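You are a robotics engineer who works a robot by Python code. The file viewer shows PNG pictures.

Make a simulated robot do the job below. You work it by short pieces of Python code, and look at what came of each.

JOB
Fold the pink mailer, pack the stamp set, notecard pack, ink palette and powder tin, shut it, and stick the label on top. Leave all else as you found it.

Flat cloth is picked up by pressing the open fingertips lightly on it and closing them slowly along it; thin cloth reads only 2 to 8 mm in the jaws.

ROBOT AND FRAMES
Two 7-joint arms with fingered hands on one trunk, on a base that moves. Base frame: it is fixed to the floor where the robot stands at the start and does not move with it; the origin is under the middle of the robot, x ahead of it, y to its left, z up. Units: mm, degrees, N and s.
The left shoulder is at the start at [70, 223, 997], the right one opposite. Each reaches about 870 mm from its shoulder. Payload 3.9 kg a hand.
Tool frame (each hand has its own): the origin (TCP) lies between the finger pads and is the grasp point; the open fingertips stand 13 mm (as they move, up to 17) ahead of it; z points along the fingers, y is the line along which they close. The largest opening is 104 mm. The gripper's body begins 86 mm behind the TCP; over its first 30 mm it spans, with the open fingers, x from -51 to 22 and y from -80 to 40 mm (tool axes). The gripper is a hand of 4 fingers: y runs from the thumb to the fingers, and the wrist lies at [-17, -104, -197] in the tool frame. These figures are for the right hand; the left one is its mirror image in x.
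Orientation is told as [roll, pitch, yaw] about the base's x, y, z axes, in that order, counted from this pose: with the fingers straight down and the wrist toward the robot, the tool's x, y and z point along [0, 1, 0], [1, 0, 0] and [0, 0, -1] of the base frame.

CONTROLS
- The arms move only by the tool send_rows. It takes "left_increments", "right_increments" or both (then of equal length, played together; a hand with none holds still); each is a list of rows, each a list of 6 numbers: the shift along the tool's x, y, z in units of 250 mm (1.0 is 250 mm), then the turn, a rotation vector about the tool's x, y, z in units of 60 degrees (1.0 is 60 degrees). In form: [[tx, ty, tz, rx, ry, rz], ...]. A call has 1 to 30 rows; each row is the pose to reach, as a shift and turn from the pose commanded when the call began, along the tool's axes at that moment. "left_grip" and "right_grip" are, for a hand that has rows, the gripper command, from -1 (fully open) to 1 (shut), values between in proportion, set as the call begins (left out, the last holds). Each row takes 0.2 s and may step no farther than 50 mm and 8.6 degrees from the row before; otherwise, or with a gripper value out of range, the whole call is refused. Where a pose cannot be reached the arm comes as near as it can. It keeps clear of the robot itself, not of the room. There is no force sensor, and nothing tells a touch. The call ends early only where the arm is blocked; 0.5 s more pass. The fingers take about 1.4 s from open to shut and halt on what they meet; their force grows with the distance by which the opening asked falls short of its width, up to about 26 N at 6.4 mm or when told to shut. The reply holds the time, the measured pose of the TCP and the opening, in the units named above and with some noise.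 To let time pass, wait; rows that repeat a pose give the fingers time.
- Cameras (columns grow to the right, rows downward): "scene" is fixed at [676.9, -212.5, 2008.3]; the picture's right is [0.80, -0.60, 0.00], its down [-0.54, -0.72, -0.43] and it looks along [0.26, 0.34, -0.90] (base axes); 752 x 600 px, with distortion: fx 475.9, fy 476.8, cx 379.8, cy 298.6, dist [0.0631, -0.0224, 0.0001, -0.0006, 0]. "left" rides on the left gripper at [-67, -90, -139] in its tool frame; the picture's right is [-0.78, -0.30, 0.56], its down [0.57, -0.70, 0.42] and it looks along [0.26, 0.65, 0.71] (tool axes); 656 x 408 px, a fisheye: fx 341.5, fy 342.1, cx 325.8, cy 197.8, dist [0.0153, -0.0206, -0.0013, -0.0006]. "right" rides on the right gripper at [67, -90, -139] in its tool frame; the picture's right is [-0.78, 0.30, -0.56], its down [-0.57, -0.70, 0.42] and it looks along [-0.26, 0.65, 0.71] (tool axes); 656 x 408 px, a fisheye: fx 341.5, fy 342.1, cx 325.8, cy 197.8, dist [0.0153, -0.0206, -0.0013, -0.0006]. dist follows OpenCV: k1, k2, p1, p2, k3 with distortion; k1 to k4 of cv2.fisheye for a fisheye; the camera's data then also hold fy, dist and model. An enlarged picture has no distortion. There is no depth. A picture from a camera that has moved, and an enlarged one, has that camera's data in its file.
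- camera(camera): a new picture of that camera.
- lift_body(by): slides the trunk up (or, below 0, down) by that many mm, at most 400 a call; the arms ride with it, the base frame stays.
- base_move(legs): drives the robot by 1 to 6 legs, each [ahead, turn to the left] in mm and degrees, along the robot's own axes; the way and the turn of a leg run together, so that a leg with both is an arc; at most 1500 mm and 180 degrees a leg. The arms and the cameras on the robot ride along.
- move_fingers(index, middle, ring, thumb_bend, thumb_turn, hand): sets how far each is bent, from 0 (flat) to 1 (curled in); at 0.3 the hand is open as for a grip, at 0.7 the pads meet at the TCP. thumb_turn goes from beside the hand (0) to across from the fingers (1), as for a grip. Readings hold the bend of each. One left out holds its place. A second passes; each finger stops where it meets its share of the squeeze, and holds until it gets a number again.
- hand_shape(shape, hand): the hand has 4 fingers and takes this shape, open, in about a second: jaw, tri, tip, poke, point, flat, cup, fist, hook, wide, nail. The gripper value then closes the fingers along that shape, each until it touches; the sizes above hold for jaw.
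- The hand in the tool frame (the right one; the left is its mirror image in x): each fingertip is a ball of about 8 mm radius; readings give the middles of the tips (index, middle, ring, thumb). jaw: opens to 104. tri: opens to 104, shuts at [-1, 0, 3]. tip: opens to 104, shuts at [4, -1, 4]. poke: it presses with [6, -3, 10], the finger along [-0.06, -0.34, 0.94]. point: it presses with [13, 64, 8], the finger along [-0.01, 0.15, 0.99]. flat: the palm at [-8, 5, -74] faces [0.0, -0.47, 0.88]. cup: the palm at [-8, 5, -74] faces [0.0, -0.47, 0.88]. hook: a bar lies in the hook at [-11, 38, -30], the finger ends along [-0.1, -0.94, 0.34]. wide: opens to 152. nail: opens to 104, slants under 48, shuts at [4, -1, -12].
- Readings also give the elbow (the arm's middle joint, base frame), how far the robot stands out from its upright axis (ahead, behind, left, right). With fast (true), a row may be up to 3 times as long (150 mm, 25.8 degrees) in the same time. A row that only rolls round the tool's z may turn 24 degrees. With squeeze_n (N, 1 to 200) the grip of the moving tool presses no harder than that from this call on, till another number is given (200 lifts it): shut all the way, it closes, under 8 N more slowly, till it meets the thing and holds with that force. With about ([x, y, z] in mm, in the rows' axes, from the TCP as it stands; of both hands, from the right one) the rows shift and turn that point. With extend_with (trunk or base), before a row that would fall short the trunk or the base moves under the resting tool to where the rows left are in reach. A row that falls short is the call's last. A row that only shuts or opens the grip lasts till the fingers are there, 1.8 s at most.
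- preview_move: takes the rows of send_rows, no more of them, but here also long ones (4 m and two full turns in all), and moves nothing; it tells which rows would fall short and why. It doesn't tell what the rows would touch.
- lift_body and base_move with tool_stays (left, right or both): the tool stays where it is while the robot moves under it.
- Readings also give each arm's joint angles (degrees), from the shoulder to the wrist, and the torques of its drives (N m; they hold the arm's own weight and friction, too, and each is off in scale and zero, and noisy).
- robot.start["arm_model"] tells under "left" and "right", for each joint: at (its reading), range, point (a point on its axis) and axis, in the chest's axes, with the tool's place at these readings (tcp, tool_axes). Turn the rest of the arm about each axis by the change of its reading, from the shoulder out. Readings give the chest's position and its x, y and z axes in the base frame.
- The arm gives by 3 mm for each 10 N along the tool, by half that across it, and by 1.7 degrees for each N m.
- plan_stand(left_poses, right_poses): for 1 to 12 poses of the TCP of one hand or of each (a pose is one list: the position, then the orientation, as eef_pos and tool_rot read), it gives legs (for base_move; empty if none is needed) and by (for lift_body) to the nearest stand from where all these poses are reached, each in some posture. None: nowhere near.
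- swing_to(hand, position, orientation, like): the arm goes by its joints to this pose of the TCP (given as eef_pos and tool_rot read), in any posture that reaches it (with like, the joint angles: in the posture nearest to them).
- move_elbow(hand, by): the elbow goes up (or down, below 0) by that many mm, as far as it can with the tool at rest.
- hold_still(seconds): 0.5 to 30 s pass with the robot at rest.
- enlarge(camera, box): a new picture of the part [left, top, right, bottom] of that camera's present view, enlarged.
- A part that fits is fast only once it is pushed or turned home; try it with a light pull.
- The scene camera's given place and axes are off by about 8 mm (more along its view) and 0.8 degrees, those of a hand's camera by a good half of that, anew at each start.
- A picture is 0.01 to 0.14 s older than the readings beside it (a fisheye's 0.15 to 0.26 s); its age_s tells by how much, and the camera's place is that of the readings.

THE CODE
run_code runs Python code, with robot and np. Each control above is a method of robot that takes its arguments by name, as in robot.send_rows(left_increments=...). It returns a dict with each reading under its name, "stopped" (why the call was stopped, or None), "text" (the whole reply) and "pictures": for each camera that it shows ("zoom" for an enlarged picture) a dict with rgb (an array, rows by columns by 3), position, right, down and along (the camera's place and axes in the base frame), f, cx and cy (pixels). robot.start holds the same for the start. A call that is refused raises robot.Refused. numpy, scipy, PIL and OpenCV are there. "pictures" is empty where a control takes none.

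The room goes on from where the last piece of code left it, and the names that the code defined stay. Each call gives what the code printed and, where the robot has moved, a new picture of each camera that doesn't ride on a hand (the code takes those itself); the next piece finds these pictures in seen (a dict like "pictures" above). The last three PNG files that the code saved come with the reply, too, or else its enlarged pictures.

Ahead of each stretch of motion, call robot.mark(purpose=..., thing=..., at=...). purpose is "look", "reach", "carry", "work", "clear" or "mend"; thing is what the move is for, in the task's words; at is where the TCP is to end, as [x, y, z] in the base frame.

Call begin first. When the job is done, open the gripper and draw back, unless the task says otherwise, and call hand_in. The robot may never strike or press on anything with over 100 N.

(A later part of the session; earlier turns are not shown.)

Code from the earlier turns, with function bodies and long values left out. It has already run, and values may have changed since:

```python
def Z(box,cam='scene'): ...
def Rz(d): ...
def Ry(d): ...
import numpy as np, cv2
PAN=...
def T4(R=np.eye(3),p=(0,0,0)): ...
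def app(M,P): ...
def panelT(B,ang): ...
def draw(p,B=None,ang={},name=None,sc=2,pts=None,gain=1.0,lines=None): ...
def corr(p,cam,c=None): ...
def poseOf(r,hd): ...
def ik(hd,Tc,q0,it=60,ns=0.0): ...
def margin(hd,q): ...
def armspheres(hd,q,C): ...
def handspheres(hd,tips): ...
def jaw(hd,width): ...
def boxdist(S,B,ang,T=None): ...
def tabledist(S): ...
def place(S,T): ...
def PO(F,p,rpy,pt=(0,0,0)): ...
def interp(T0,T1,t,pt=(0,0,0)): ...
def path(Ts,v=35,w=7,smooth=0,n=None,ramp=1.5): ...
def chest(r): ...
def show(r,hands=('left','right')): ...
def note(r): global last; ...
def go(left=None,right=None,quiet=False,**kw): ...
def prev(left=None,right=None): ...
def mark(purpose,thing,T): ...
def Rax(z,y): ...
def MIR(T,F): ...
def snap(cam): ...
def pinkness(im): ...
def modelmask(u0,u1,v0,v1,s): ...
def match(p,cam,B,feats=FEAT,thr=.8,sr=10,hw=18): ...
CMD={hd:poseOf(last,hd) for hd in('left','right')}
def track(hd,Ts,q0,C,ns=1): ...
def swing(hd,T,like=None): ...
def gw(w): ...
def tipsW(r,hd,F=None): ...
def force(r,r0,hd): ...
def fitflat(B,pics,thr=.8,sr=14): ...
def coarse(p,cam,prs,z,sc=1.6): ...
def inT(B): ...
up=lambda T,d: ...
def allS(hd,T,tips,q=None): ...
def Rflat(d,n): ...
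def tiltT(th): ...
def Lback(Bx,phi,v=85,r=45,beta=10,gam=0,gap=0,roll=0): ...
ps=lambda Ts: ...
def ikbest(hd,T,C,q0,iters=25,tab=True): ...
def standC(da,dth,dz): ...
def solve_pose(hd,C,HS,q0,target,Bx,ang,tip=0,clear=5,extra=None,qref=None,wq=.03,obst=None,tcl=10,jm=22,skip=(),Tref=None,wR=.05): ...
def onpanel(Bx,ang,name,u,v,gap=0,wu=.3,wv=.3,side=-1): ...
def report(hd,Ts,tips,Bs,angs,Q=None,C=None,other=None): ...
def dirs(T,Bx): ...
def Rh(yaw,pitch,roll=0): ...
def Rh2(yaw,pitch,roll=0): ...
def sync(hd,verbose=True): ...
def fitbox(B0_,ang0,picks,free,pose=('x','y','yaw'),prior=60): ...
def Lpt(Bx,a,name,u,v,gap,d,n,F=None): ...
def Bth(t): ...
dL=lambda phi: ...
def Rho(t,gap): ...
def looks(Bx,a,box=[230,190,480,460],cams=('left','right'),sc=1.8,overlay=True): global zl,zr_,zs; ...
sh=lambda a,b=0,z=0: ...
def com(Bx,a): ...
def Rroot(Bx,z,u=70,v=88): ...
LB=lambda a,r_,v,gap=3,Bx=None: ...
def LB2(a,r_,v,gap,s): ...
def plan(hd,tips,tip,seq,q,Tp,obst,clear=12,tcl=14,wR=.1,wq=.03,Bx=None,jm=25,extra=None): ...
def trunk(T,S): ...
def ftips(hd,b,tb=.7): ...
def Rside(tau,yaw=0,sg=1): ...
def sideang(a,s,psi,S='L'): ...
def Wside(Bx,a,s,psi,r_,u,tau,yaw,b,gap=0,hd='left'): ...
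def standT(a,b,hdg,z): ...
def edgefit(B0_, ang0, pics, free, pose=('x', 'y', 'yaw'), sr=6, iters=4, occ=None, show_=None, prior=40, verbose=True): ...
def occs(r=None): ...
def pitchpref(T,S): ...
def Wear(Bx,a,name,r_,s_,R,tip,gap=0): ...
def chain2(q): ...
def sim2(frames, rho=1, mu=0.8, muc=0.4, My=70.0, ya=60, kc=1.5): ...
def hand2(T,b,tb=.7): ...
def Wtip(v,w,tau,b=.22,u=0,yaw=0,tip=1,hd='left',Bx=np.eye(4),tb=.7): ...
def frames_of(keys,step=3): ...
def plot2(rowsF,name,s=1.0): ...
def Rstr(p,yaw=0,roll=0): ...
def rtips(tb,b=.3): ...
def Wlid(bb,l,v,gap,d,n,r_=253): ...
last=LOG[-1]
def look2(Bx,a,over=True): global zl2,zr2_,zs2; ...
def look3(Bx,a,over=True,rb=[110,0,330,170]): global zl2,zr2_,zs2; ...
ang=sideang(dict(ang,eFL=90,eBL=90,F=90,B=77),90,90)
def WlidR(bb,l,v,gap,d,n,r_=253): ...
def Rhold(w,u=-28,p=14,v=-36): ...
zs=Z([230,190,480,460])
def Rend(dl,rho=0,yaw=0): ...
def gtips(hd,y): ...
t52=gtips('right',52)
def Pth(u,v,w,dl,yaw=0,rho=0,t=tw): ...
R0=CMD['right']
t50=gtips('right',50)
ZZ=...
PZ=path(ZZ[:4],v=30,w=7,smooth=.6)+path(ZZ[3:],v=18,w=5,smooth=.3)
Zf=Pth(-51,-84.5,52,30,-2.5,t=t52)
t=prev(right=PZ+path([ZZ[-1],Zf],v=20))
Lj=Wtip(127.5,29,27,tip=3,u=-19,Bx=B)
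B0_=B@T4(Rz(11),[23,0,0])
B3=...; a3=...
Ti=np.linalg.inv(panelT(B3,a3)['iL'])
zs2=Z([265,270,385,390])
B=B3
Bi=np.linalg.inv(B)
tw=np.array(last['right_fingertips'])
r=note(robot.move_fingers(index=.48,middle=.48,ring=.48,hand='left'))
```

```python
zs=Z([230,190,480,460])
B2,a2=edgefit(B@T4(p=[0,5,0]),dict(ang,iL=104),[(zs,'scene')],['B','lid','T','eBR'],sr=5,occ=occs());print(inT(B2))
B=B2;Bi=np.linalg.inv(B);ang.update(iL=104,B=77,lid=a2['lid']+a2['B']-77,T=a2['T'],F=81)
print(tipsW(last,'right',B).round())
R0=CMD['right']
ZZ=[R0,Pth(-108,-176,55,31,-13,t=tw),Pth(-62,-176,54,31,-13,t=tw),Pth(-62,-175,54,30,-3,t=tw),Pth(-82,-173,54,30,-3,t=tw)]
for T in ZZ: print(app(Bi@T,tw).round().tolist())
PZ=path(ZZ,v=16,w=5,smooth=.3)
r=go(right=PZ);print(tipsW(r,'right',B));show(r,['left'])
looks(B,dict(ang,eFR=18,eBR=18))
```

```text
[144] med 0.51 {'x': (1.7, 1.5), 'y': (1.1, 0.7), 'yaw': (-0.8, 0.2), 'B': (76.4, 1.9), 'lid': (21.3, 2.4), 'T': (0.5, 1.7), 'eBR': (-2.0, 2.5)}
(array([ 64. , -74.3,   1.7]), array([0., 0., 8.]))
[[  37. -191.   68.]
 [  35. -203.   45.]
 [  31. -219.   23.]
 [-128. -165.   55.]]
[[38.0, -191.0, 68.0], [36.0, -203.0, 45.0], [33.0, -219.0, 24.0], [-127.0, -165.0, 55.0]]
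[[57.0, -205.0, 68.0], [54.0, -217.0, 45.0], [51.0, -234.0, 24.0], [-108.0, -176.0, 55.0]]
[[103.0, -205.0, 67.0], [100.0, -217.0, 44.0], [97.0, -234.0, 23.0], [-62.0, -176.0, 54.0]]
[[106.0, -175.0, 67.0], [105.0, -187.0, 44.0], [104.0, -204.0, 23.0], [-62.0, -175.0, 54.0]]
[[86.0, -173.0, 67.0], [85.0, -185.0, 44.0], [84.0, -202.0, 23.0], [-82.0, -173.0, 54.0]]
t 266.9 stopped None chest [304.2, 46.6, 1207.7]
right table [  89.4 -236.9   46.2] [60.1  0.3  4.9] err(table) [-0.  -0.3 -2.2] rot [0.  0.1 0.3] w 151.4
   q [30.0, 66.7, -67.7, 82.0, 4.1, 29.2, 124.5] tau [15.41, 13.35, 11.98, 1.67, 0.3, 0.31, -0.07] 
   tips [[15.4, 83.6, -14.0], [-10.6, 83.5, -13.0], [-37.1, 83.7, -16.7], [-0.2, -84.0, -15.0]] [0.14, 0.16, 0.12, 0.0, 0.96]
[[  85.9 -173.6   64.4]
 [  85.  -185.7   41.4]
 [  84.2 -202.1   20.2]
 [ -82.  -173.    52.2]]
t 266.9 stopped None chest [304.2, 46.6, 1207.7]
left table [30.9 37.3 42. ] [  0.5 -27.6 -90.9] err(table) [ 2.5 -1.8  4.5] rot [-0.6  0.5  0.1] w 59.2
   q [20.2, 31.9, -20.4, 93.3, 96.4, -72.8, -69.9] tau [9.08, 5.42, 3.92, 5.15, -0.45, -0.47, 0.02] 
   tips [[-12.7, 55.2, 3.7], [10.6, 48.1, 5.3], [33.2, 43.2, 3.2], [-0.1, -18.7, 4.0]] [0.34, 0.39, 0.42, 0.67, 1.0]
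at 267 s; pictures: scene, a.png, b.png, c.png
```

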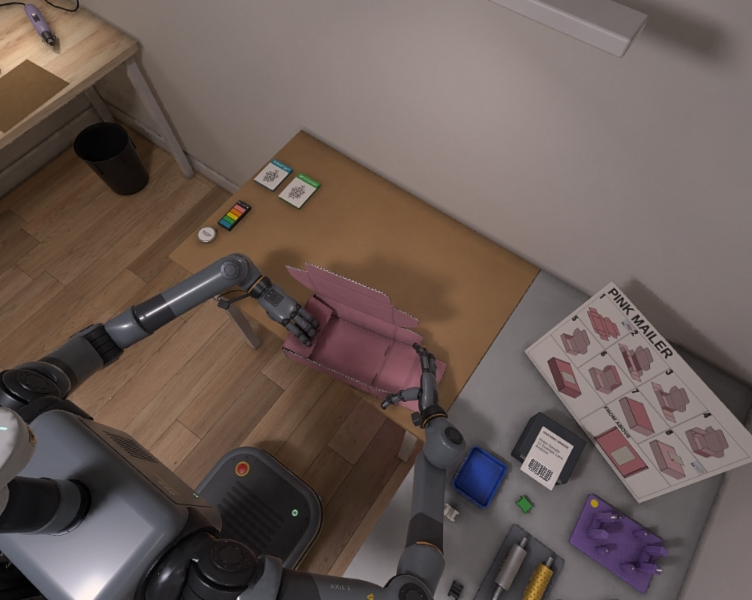

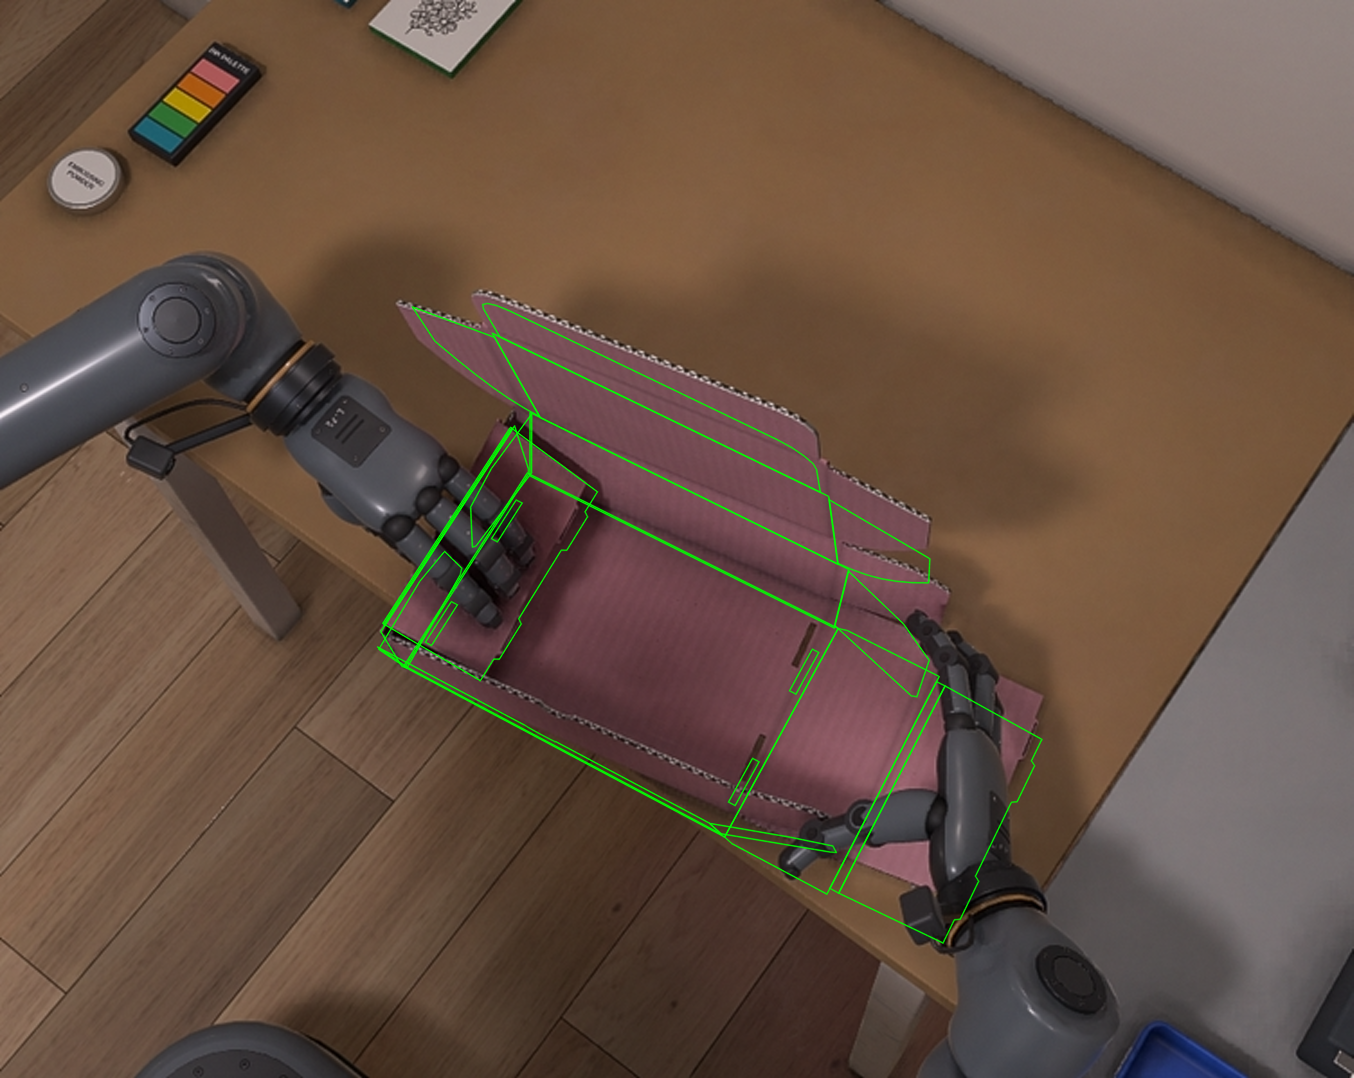

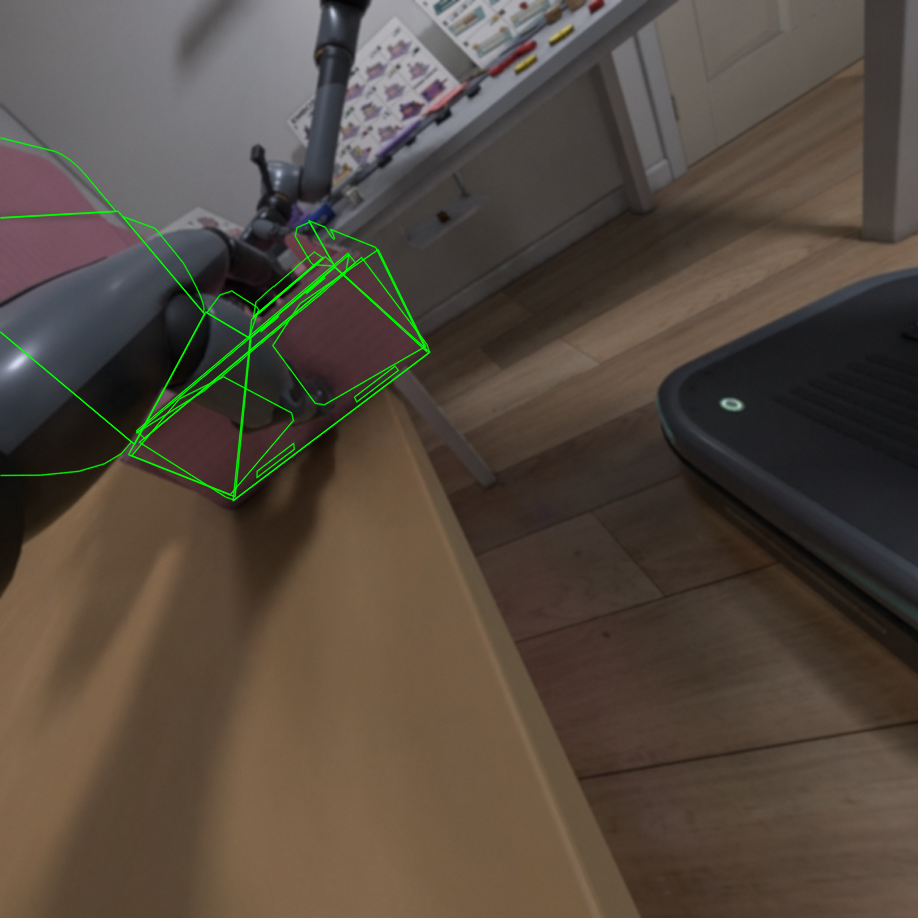

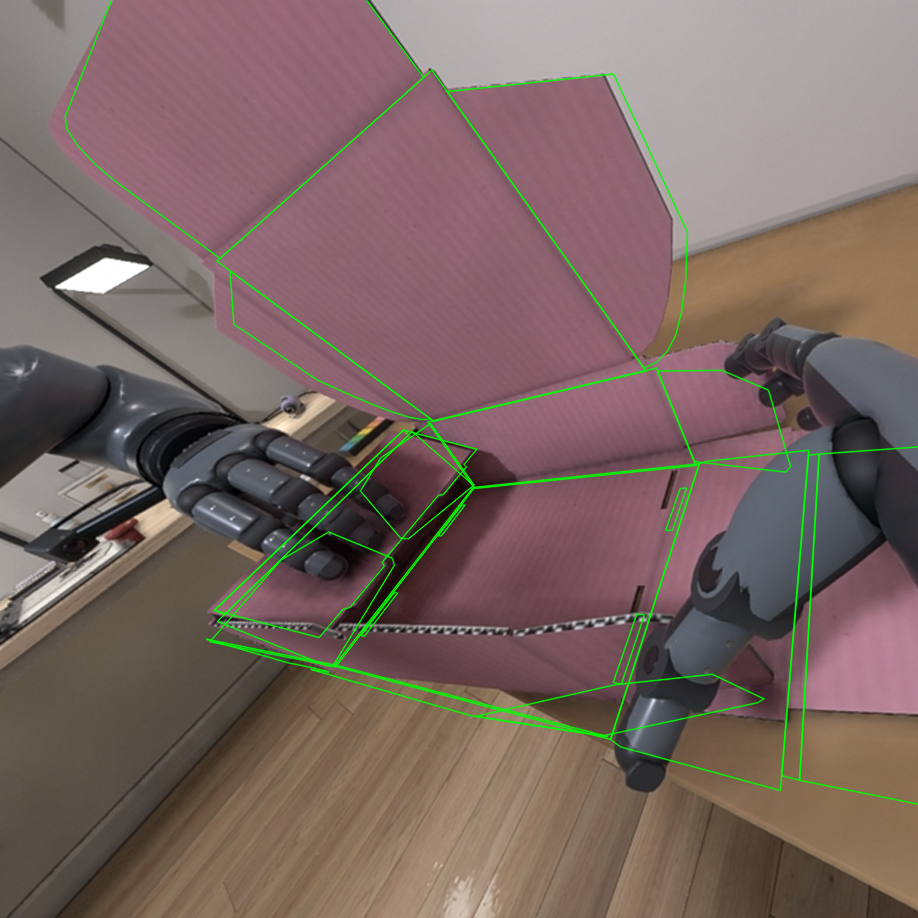

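```python
B0_=B@T4(Rz(4),[8,6,0])
B3,a3=fitbox(B0_,dict(ang,eFR=10,F=88),[(zs,'scene',1.8,[((1043,697),'iR',(73,-270.5)),((398,302),'fL',(276,172.7)),((931,520),'fR',(276,-172.7)),((392,633),'F',(-151,117.5)),((513,413),'B',(151,117.5)),((843,543),'B',(151,-117.5)),((814,625),'base',(57.7,-114)),((795,666),'base',(25.5,-114)),((763,736),'base',(-25.5,-114)),((589,484),'iL',(73,270.5)),((497,424),'sL',(80,193.5)),((729,783),'F',(-151,-117.5))]),(zr_,'right',1.4,[((515,633),'F',(-151,-117.5)),((216,621),'F',(-151,117.5)),((772,680),'eFR',(-86,-191.5))])],['sL','iL','F','B','lid','eFR'],pose=('x','y','yaw'))
print(inT(B3));print(tipsW(last,'left',B3),tipsW(last,'right',B3))
zs2=Z([265,270,385,390]);draw(corr(zs2,'scene'),B3,a3,name='a.png',sc=1.6,gain=1.4)
z1=Z([320,130,440,250],'left');draw(corr(z1,'left'),None,{},name='b.png',sc=1.4,gain=1.5)
z2=Z([100,180,290,330],'right');draw(corr(z2,'right'),None,{},name='c.png',sc=1.4,gain=1.5)
```

```text
mm [0.5 1.4 1.5 3.8 2.5 1.1 0.4 1.5 1.  1.3 3.2 1.8]
  mm [1.3 5.1 2.1]
{'x': (-1.1, 0.9), 'y': (-1.4, 0.5), 'yaw': (0.0, 0.2), 'sL': (89.8, 1.4), 'iL': (103.5, 4.5), 'F': (89.0, 0.9), 'B': (78.8, 1.5), 'lid': (16.6, 2.1), 'eFR': (6.8, 1.1)}
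(array([ 70.2, -68.8,   1.7]), array([ 0.,  0., 12.]))
[[-40.1  65.5  62.5]
 [-16.1  65.8  58. ]
 [  7.1  66.   57.7]
 [-13.1 126.4  28.1]] [[  66.2 -183.3   64.4]
 [  64.4 -195.2   41.4]
 [  62.5 -211.5   20.2]
 [-101.3 -170.9   52.2]]
at 267 s; pictures: a.png, b.png, c.png
```

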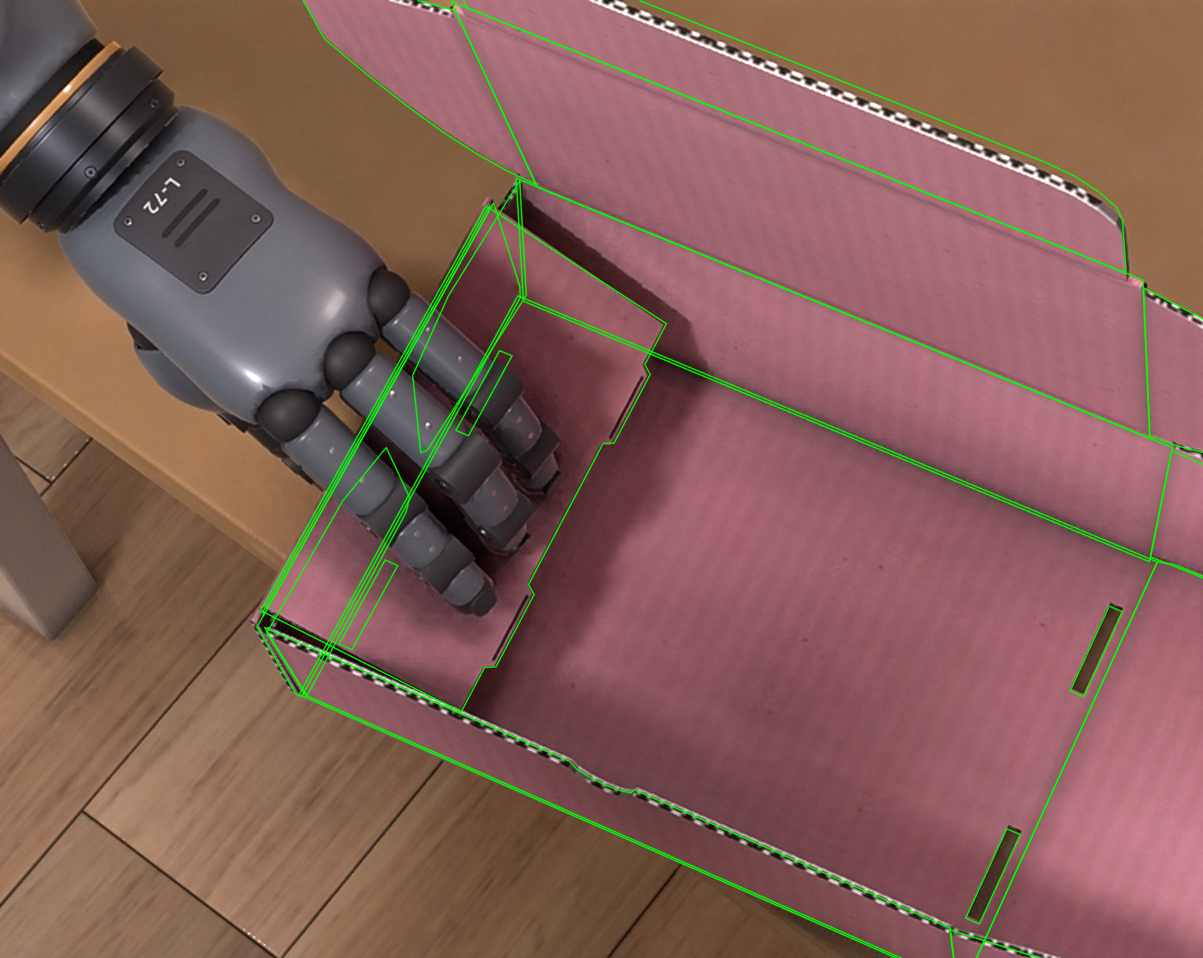

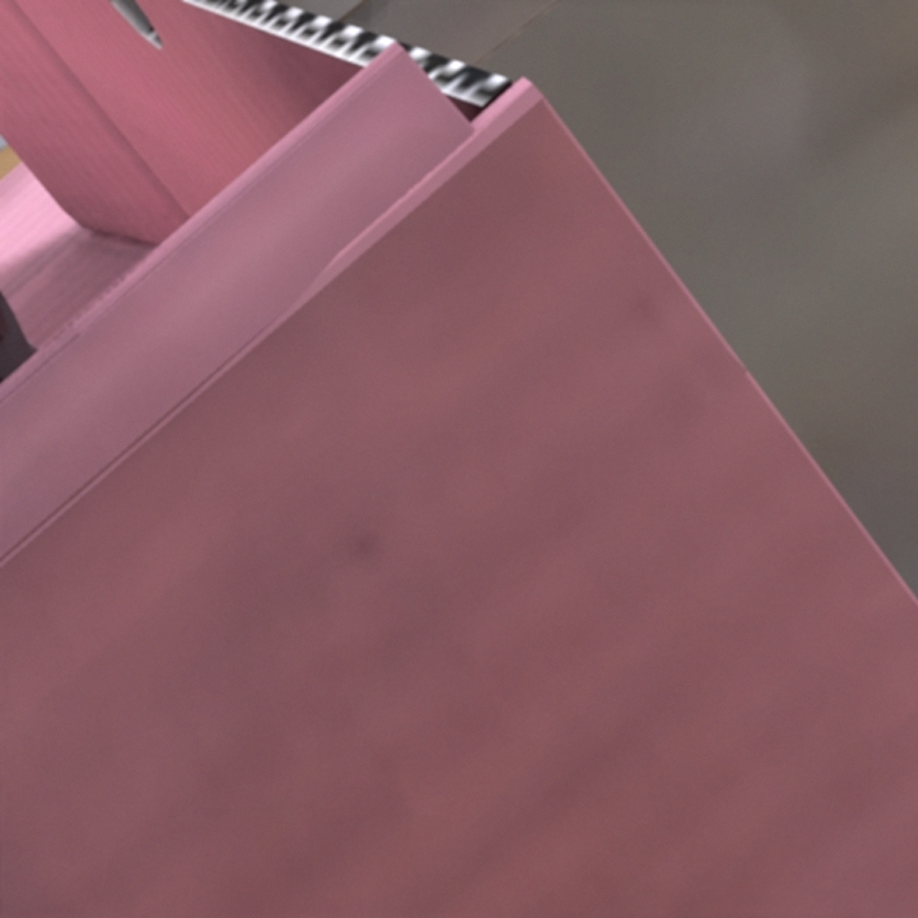

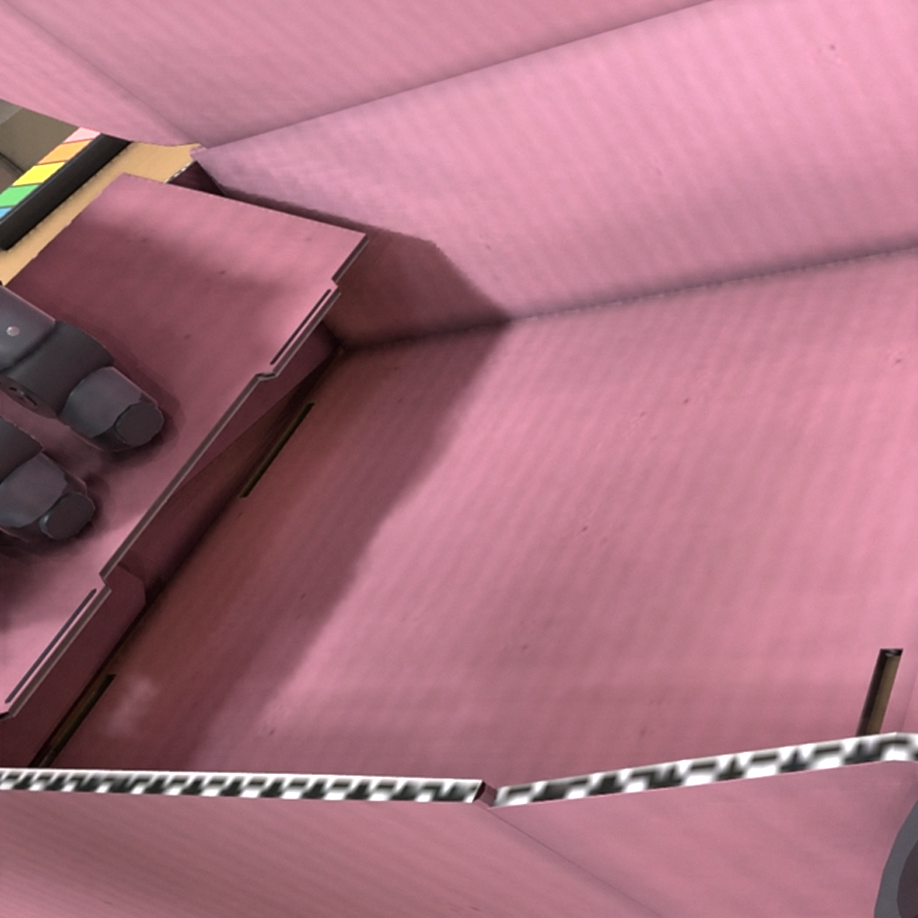

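```python
import inspect,types
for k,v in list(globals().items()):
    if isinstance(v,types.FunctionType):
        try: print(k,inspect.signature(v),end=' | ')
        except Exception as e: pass
B=B3;Bi=np.linalg.inv(B);ang=dict(a3);print();print(ang);print(PAN)
```

```text
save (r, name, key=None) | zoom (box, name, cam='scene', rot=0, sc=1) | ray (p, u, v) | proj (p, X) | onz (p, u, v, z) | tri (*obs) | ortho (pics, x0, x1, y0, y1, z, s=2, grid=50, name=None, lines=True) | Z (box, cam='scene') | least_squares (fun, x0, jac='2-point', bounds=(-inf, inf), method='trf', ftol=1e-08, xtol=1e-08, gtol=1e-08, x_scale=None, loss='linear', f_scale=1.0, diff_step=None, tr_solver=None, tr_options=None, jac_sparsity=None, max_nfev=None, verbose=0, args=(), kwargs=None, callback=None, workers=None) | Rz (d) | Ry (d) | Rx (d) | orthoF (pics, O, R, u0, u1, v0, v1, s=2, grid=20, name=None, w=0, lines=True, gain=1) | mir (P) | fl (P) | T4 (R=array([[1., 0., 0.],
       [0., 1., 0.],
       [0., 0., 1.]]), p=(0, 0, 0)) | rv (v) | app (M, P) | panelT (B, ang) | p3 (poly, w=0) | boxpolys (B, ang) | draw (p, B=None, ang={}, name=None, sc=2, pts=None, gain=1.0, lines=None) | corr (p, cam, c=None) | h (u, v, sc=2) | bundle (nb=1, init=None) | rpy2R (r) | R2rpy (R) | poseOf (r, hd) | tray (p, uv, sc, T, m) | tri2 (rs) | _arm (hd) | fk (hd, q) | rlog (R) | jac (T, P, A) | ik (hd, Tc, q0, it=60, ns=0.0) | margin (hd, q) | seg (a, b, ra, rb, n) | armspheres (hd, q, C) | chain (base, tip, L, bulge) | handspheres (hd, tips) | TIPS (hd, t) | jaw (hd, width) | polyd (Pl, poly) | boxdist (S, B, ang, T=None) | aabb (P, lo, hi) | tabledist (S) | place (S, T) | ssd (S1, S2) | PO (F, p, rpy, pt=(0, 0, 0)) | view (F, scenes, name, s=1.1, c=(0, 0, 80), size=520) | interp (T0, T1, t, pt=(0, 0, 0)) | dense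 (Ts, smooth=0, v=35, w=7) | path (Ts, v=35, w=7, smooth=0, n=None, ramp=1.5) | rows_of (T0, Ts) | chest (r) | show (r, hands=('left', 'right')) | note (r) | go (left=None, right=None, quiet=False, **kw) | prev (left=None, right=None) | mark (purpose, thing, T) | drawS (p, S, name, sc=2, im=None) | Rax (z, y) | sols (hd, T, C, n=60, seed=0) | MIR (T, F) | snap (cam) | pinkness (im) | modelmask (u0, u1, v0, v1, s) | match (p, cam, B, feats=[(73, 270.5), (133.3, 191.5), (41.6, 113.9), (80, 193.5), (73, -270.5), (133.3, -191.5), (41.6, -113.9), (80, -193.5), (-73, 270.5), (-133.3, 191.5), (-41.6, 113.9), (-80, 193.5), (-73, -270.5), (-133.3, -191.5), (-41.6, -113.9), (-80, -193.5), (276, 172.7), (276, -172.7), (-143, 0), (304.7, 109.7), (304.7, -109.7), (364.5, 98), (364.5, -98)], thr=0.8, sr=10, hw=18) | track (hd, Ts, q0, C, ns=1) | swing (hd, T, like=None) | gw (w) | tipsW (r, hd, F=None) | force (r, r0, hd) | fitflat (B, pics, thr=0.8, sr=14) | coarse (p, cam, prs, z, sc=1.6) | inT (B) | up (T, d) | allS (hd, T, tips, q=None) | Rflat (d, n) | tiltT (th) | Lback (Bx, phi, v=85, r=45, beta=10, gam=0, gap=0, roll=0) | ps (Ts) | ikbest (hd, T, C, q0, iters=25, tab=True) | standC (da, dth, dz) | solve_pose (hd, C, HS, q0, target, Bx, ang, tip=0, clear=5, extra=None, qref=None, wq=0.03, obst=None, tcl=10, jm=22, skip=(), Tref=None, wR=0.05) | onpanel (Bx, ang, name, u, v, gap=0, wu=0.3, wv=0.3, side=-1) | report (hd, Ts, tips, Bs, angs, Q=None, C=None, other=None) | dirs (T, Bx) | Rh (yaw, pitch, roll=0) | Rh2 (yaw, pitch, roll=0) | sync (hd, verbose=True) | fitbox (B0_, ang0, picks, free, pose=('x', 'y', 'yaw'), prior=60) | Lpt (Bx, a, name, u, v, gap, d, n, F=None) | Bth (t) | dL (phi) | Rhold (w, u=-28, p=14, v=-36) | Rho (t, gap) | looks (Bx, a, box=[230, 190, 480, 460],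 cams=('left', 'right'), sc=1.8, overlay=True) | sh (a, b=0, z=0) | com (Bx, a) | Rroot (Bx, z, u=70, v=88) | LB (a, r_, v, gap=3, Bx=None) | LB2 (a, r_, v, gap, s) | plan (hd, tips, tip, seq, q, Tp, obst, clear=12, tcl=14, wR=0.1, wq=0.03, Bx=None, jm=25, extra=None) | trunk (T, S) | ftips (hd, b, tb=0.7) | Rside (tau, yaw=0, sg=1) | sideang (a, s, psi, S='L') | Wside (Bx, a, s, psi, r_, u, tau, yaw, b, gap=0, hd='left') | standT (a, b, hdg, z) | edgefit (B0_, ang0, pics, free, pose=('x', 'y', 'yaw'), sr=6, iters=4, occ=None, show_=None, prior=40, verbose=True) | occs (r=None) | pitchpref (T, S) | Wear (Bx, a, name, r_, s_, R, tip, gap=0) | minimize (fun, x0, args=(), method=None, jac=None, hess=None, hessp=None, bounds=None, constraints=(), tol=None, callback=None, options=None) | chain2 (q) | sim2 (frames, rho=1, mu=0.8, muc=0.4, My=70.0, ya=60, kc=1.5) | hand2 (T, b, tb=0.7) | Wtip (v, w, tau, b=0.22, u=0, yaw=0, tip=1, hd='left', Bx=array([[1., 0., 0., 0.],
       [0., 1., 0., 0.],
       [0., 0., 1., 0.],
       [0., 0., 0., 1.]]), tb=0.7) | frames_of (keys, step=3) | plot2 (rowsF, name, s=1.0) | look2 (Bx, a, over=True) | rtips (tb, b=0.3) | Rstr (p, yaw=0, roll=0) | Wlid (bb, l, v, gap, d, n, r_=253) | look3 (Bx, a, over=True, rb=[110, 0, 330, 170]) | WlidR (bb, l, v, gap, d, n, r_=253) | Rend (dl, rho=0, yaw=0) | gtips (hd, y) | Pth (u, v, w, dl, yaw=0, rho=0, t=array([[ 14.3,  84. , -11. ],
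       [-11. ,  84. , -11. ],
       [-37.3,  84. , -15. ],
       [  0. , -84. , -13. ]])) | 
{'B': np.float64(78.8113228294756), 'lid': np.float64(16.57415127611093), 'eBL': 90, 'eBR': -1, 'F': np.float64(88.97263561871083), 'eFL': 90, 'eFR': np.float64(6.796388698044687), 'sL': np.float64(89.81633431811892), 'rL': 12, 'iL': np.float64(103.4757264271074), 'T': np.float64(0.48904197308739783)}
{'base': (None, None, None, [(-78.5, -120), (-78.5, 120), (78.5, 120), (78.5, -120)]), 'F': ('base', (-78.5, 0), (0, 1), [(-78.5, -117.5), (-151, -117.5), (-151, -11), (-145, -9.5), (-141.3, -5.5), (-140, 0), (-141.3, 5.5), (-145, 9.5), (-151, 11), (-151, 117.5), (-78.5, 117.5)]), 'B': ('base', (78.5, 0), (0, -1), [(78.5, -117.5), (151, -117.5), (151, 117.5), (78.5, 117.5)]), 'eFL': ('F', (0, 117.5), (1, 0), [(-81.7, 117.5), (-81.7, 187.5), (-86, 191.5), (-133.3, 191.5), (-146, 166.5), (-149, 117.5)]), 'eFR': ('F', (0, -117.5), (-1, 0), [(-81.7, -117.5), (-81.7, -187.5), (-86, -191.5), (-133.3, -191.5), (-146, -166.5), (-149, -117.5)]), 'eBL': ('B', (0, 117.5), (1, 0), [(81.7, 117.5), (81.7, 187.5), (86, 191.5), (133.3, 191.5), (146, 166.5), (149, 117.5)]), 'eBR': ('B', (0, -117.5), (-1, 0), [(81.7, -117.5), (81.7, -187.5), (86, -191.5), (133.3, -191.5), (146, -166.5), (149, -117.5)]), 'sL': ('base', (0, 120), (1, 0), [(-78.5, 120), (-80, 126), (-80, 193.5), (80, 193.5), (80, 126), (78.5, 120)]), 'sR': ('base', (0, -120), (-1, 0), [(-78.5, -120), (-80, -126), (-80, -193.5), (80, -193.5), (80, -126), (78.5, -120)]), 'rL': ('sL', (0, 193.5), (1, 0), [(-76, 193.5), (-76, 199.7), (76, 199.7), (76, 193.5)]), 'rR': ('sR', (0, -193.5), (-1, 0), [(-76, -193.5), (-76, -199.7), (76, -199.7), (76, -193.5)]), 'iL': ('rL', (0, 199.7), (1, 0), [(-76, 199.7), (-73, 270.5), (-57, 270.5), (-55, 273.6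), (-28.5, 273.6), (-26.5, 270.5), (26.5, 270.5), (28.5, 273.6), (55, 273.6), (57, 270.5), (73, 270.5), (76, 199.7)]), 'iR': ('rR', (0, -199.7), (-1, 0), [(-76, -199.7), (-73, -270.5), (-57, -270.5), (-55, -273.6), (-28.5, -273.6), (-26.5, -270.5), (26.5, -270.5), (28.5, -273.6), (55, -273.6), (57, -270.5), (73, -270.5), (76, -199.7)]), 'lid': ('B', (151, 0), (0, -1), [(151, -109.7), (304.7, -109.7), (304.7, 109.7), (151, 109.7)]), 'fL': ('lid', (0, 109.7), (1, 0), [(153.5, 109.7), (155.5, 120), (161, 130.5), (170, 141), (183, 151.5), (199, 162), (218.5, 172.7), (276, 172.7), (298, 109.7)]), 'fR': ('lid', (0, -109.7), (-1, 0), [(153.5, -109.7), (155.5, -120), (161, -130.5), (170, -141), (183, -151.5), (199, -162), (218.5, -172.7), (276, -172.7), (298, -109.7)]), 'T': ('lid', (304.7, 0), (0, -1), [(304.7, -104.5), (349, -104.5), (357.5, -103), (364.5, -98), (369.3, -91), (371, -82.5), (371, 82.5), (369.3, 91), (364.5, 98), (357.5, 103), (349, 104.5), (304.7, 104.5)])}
at 267 s; pictures: none, as the robot has not moved
```

```python
looks(B,ang)
print(Wtip(130,41,30,tip=3,u=-19).round(2))
print(Pth(-51,-84.5,52,30,-2.5,t=t52).round(2))
print(Rend(30).round(2)); print(Rside(30).round(2))
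print(tipsW(last,'left',B),tipsW(last,'right',B))
print(t50,t52,tw)
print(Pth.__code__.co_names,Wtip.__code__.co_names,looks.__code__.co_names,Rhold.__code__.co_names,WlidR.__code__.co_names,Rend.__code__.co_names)
```

```text
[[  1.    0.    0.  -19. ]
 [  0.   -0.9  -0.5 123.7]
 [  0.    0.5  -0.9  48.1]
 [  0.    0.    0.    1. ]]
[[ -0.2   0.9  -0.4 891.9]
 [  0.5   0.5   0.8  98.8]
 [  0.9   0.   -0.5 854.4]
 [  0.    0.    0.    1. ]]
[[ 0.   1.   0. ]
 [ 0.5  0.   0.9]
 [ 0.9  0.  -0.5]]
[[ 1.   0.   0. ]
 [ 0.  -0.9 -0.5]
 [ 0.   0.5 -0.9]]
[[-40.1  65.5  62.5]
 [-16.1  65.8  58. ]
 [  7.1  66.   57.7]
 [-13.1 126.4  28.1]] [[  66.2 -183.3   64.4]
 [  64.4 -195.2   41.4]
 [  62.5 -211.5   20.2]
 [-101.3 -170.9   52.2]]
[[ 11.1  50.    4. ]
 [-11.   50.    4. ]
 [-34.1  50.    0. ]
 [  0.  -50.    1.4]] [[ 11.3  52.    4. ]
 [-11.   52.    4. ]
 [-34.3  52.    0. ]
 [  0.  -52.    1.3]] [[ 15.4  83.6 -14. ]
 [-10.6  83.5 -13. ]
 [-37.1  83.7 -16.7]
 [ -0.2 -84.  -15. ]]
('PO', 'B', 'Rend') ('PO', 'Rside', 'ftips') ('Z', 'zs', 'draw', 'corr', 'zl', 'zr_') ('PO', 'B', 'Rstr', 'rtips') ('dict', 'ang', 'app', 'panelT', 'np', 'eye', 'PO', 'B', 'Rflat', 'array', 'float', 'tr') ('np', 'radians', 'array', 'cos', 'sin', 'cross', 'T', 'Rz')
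at 267 s; pictures: a.png, b.png, c.png
```

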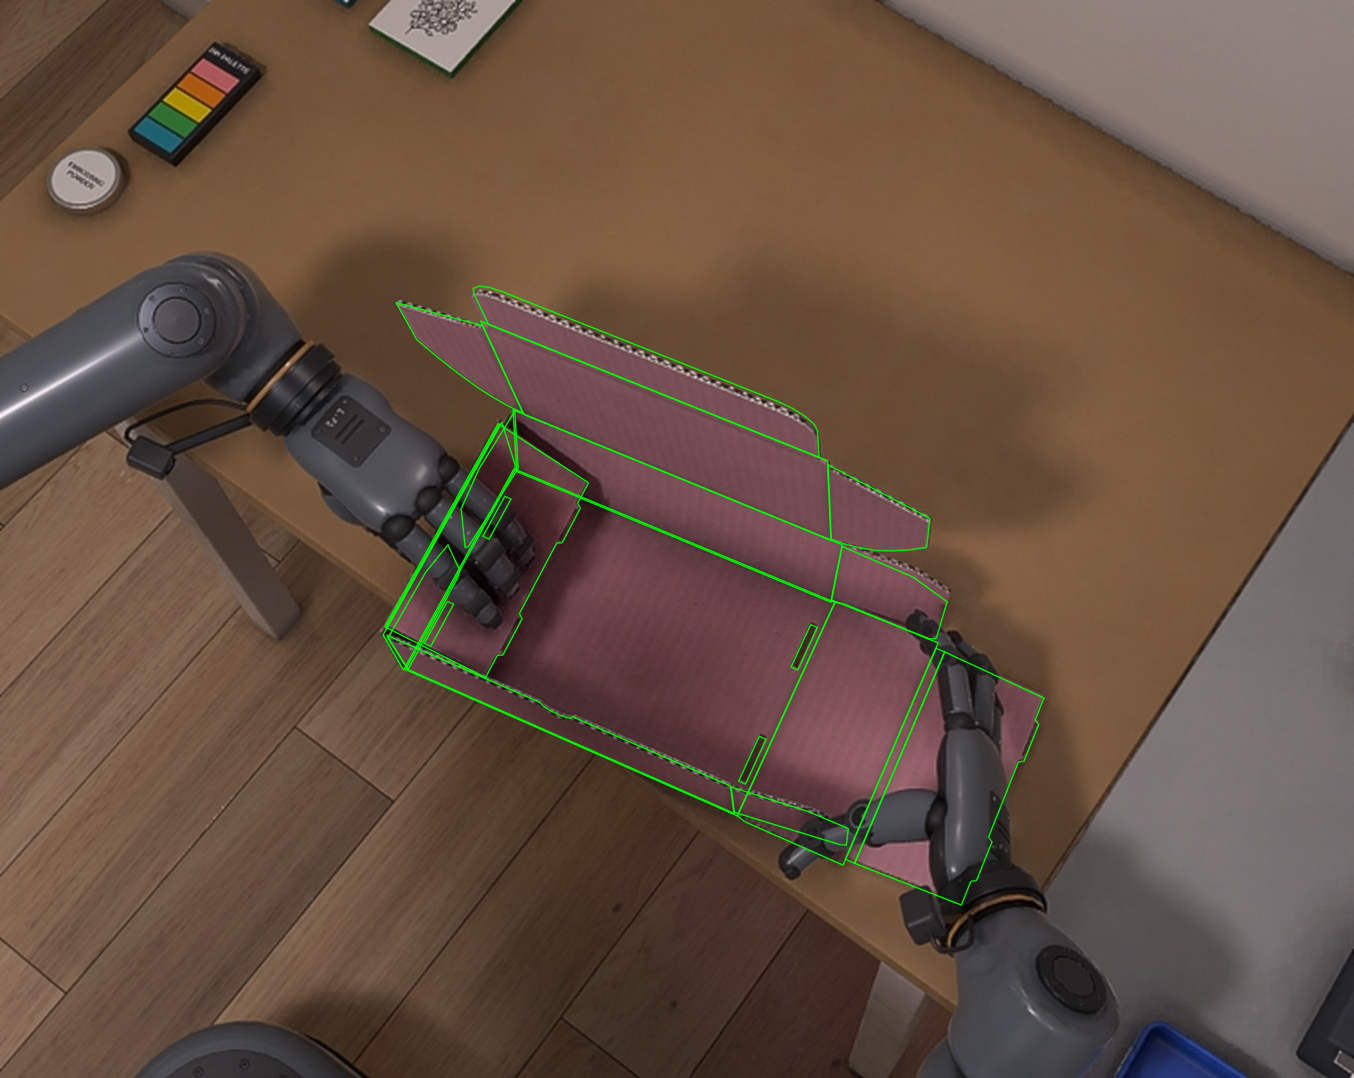

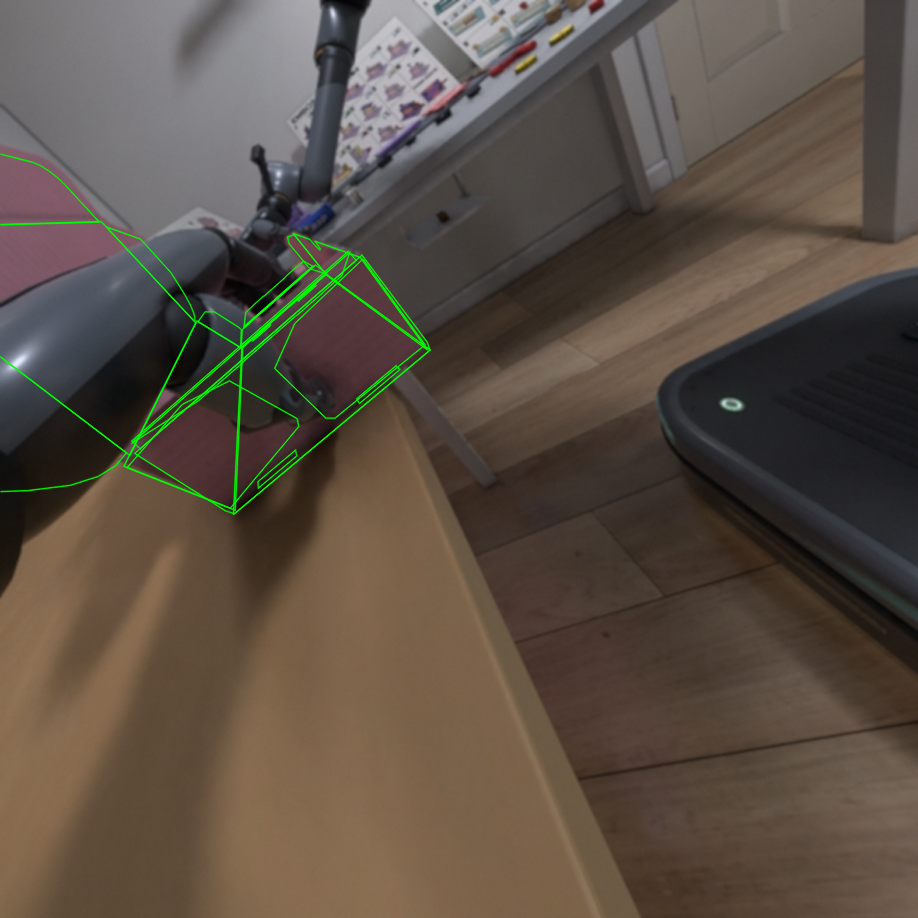

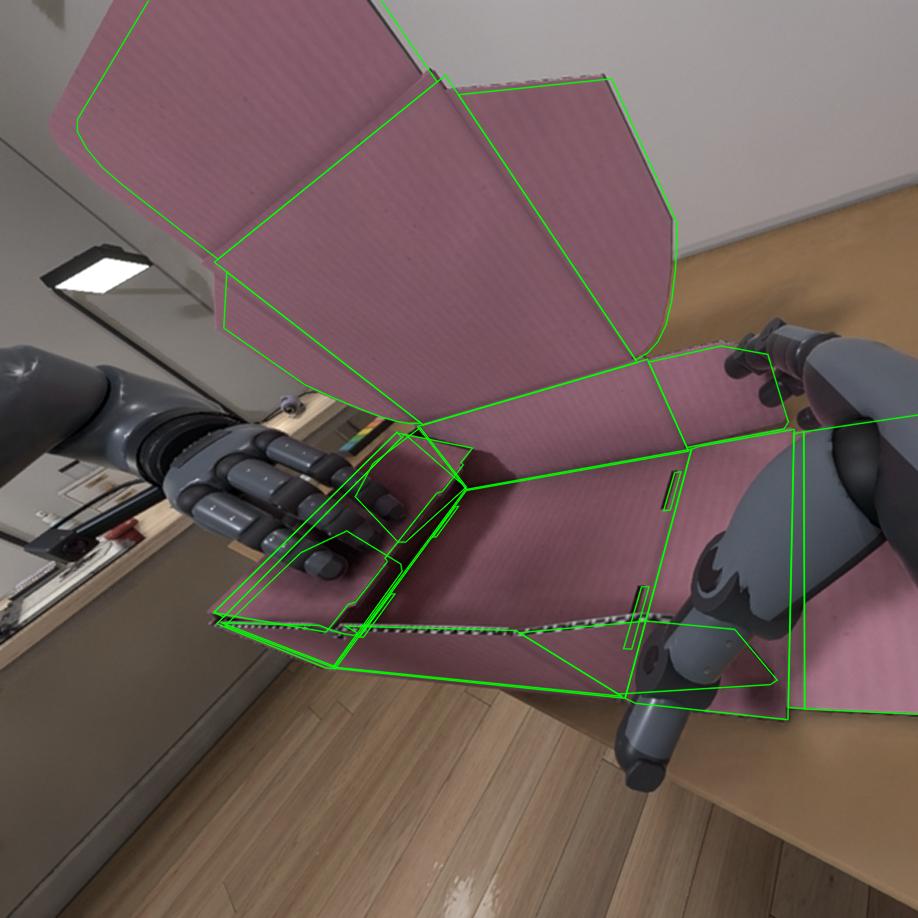

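```python
C=chest(last)
qR=np.array(last['right_joint angles']);qL=np.array(last['left_joint angles'])
for b in (0.15,0.2,0.25,0.3,0.35,0.4,0.5,0.7): print(b,ftips('right',b,0.3)[[0,1,3]].round(0).tolist())
print(gtips('right',60),gtips('right',55))
def RC(dl,rho,yaw): 
    return Rz(yaw)@Ry(-rho)@Rend(dl)
tj=jaw('right',104)
HS=handspheres('right',tj)
for dl in (20,30,40):
  for rho in (20,25):
    for yaw in (0,10,20):
        R=RC(dl,rho,yaw)
        T=PO(B,[0,0,7.5],R,tj[3]); tp=app(Bi@T,tj)
        T=PO(B,[103-tp[0,0],-110-tp[0,1],7.5],R,tj[3]);tp=app(Bi@T,tj)
        q,e=ik('right',T,qR,ns=1)
        S=np.vstack([place(HS,T),armspheres('right',q,C)[3:]]);D=boxdist(S,B,ang)
        print(dl,rho,yaw,tp[[0,2,3]].round(0).tolist(),'e%.1f jm%.0f'%(e,margin('right',q)),q.round(0),{n:round(D[n].min()) for n in ('eBR','eFR','fR','lid','B','iR','F')},round(tabledist(S)[4:].min()))
```

```text
0.15 [[14.0, 80.0, -6.0], [-11.0, 87.0, -2.0], [0.0, -60.0, 1.0]]
0.2 [[13.0, 73.0, -3.0], [-11.0, 78.0, 0.0], [0.0, -60.0, 1.0]]
0.25 [[13.0, 66.0, 0.0], [-11.0, 69.0, 2.0], [0.0, -60.0, 1.0]]
0.3 [[12.0, 59.0, 4.0], [-11.0, 60.0, 4.0], [0.0, -60.0, 1.0]]
0.35 [[11.0, 53.0, 4.0], [-11.0, 54.0, 4.0], [0.0, -60.0, 1.0]]
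0.4 [[11.0, 47.0, 4.0], [-11.0, 47.0, 4.0], [0.0, -60.0, 1.0]]
0.5 [[10.0, 34.0, 4.0], [-11.0, 34.0, 4.0], [0.0, -60.0, 1.0]]
0.7 [[7.0, 8.0, 4.0], [-11.0, 8.0, 4.0], [0.0, -60.0, 1.0]]
[[ 12.  60.   4.]
 [-11.  60.   4.]
 [-35.  60.   0.]
 [  0. -60.   1.]] [[ 11.5  55.    4. ]
 [-11.   55.    4. ]
 [-34.5  55.    0. ]
 [  0.  -55.    1.2]]
20 20 0 [[103.0, -110.0, 58.0], [118.0, -129.0, 18.0], [-5.0, -117.0, 7.0]] e444.1 jm0 [ 141.   26. -147.   24.   65.   22.  167.] {'eBR': -10, 'eFR': 41, 'fR': 4, 'lid': 6, 'B': -1, 'iR': -5, 'F': 65} -5
20 20 10 [[103.0, -110.0, 58.0], [121.0, -126.0, 18.0], [-2.0, -135.0, 7.0]] e451.5 jm0 [ 139.   25. -147.   22.   81.   25.  167.] {'eBR': -12, 'eFR': 63, 'fR': 6, 'lid': 7, 'B': 1, 'iR': -1, 'F': 70} -5
20 20 20 [[103.0, -110.0, 58.0], [124.0, -123.0, 18.0], [4.0, -153.0, 7.0]] e473.0 jm0 [ 131.   22. -147.    8.   69.   34.  172.] {'eBR': -5, 'eFR': 69, 'fR': 8, 'lid': 7, 'B': 3, 'iR': 0, 'F': 81} -5
20 25 0 [[103.0, -110.0, 68.0], [122.0, -129.0, 28.0], [-0.0, -117.0, 8.0]] e428.2 jm0 [ 131.   18. -147.    6.   84.   20.  172.] {'eBR': -9, 'eFR': 36, 'fR': -3, 'lid': 2, 'B': -2, 'iR': -8, 'F': 70} -8
20 25 10 [[103.0, -110.0, 68.0], [125.0, -126.0, 28.0], [2.0, -134.0, 8.0]] e459.0 jm0 [ 134.   23. -147.   12.   59.   27.  172.] {'eBR': -7, 'eFR': 60, 'fR': 0, 'lid': 2, 'B': -1, 'iR': -3, 'F': 74} -8
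20 25 20 [[103.0, -110.0, 68.0], [127.0, -122.0, 28.0], [8.0, -151.0, 8.0]] e464.7 jm0 [ 130.   20. -147.    6.   83.   29.  172.] {'eBR': 0, 'eFR': 73, 'fR': 2, 'lid': 2, 'B': 1, 'iR': 0, 'F': 84} -8
30 20 0 [[103.0, -110.0, 57.0], [117.0, -137.0, 20.0], [-6.0, -118.0, 8.0]] e452.2 jm0 [ 143.   27. -147.   25.   51.   23.  167.] {'eBR': -8, 'eFR': 34, 'fR': 2, 'lid': 5, 'B': -1, 'iR': 20, 'F': 64} 6
30 20 10 [[103.0, -110.0, 57.0], [121.0, -134.0, 20.0], [-2.0, -137.0, 8.0]] e465.5 jm0 [ 142.   28. -147.   27.   57.   25.  166.] {'eBR': -8, 'eFR': 60, 'fR': 3, 'lid': 6, 'B': 0, 'iR': 20, 'F': 70} 6
30 20 20 [[103.0, -110.0, 57.0], [125.0, -130.0, 20.0], [4.0, -155.0, 8.0]] e478.0 jm0 [ 142.   29. -147.   29.   68.   26.  164.] {'eBR': -4, 'eFR': 69, 'fR': 5, 'lid': 7, 'B': 2, 'iR': 20, 'F': 82} 6
30 25 0 [[103.0, -110.0, 67.0], [120.0, -137.0, 31.0], [-1.0, -118.0, 7.0]] e446.4 jm0 [ 143.   27. -147.   26.   55.   20.  166.] {'eBR': -7, 'eFR': 34, 'fR': -5, 'lid': 1, 'B': -3, 'iR': 16, 'F': 69} 6
30 25 10 [[103.0, -110.0, 67.0], [124.0, -133.0, 31.0], [2.0, -136.0, 7.0]] e458.6 jm0 [ 141.   26. -147.   24.   64.   25.  166.] {'eBR': -3, 'eFR': 55, 'fR': -3, 'lid': 2, 'B': -2, 'iR': 18, 'F': 74} 6
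30 25 20 [[103.0, -110.0, 67.0], [128.0, -129.0, 31.0], [8.0, -153.0, 7.0]] e466.6 jm0 [ 130.   20. -147.    6.   81.   28.  172.] {'eBR': 0, 'eFR': 73, 'fR': 0, 'lid': 2, 'B': 0, 'iR': 19, 'F': 85} 6
40 20 0 [[103.0, -110.0, 56.0], [115.0, -143.0, 24.0], [-6.0, -120.0, 8.0]] e438.8 jm0 [ 133.   20. -147.    7.   69.   23.  172.] {'eBR': -11, 'eFR': 26, 'fR': -1, 'lid': 4, 'B': -3, 'iR': 39, 'F': 64} 7
40 20 10 [[103.0, -110.0, 56.0], [121.0, -141.0, 24.0], [-3.0, -139.0, 8.0]] e461.5 jm0 [ 141.   26. -147.   22.   60.   27.  167.] {'eBR': -7, 'eFR': 57, 'fR': -1, 'lid': 5, 'B': 0, 'iR': 35, 'F': 70} 7
40 20 20 [[103.0, -110.0, 56.0], [126.0, -137.0, 24.0], [4.0, -157.0, 8.0]] e482.8 jm0 [ 141.   28. -147.   24.   56.   31.  166.] {'eBR': -5, 'eFR': 69, 'fR': 1, 'lid': 6, 'B': 1, 'iR': 25, 'F': 83} 7
40 25 0 [[103.0, -110.0, 65.0], [118.0, -143.0, 34.0], [-1.0, -120.0, 8.0]] e440.6 jm0 [ 141.   25. -147.   22.   71.   20.  167.] {'eBR': -9, 'eFR': 24, 'fR': -7, 'lid': 0, 'B': -4, 'iR': 38, 'F': 67} 7
40 25 10 [[103.0, -110.0, 65.0], [123.0, -140.0, 34.0], [2.0, -138.0, 8.0]] e460.1 jm0 [ 136.   24. -147.   11.   46.   28.  172.] {'eBR': -3, 'eFR': 55, 'fR': -7, 'lid': 1, 'B': -3, 'iR': 35, 'F': 74} 7
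40 25 20 [[103.0, -110.0, 65.0], [128.0, -136.0, 34.0], [8.0, -155.0, 8.0]] e475.2 jm0 [ 135.   25. -147.   13.   54.   29.  172.] {'eBR': -1, 'eFR': 71, 'fR': -4, 'lid': 3, 'B': -1, 'iR': 26, 'F': 86} 7
at 267 s; pictures: none, as the robot has not moved
```

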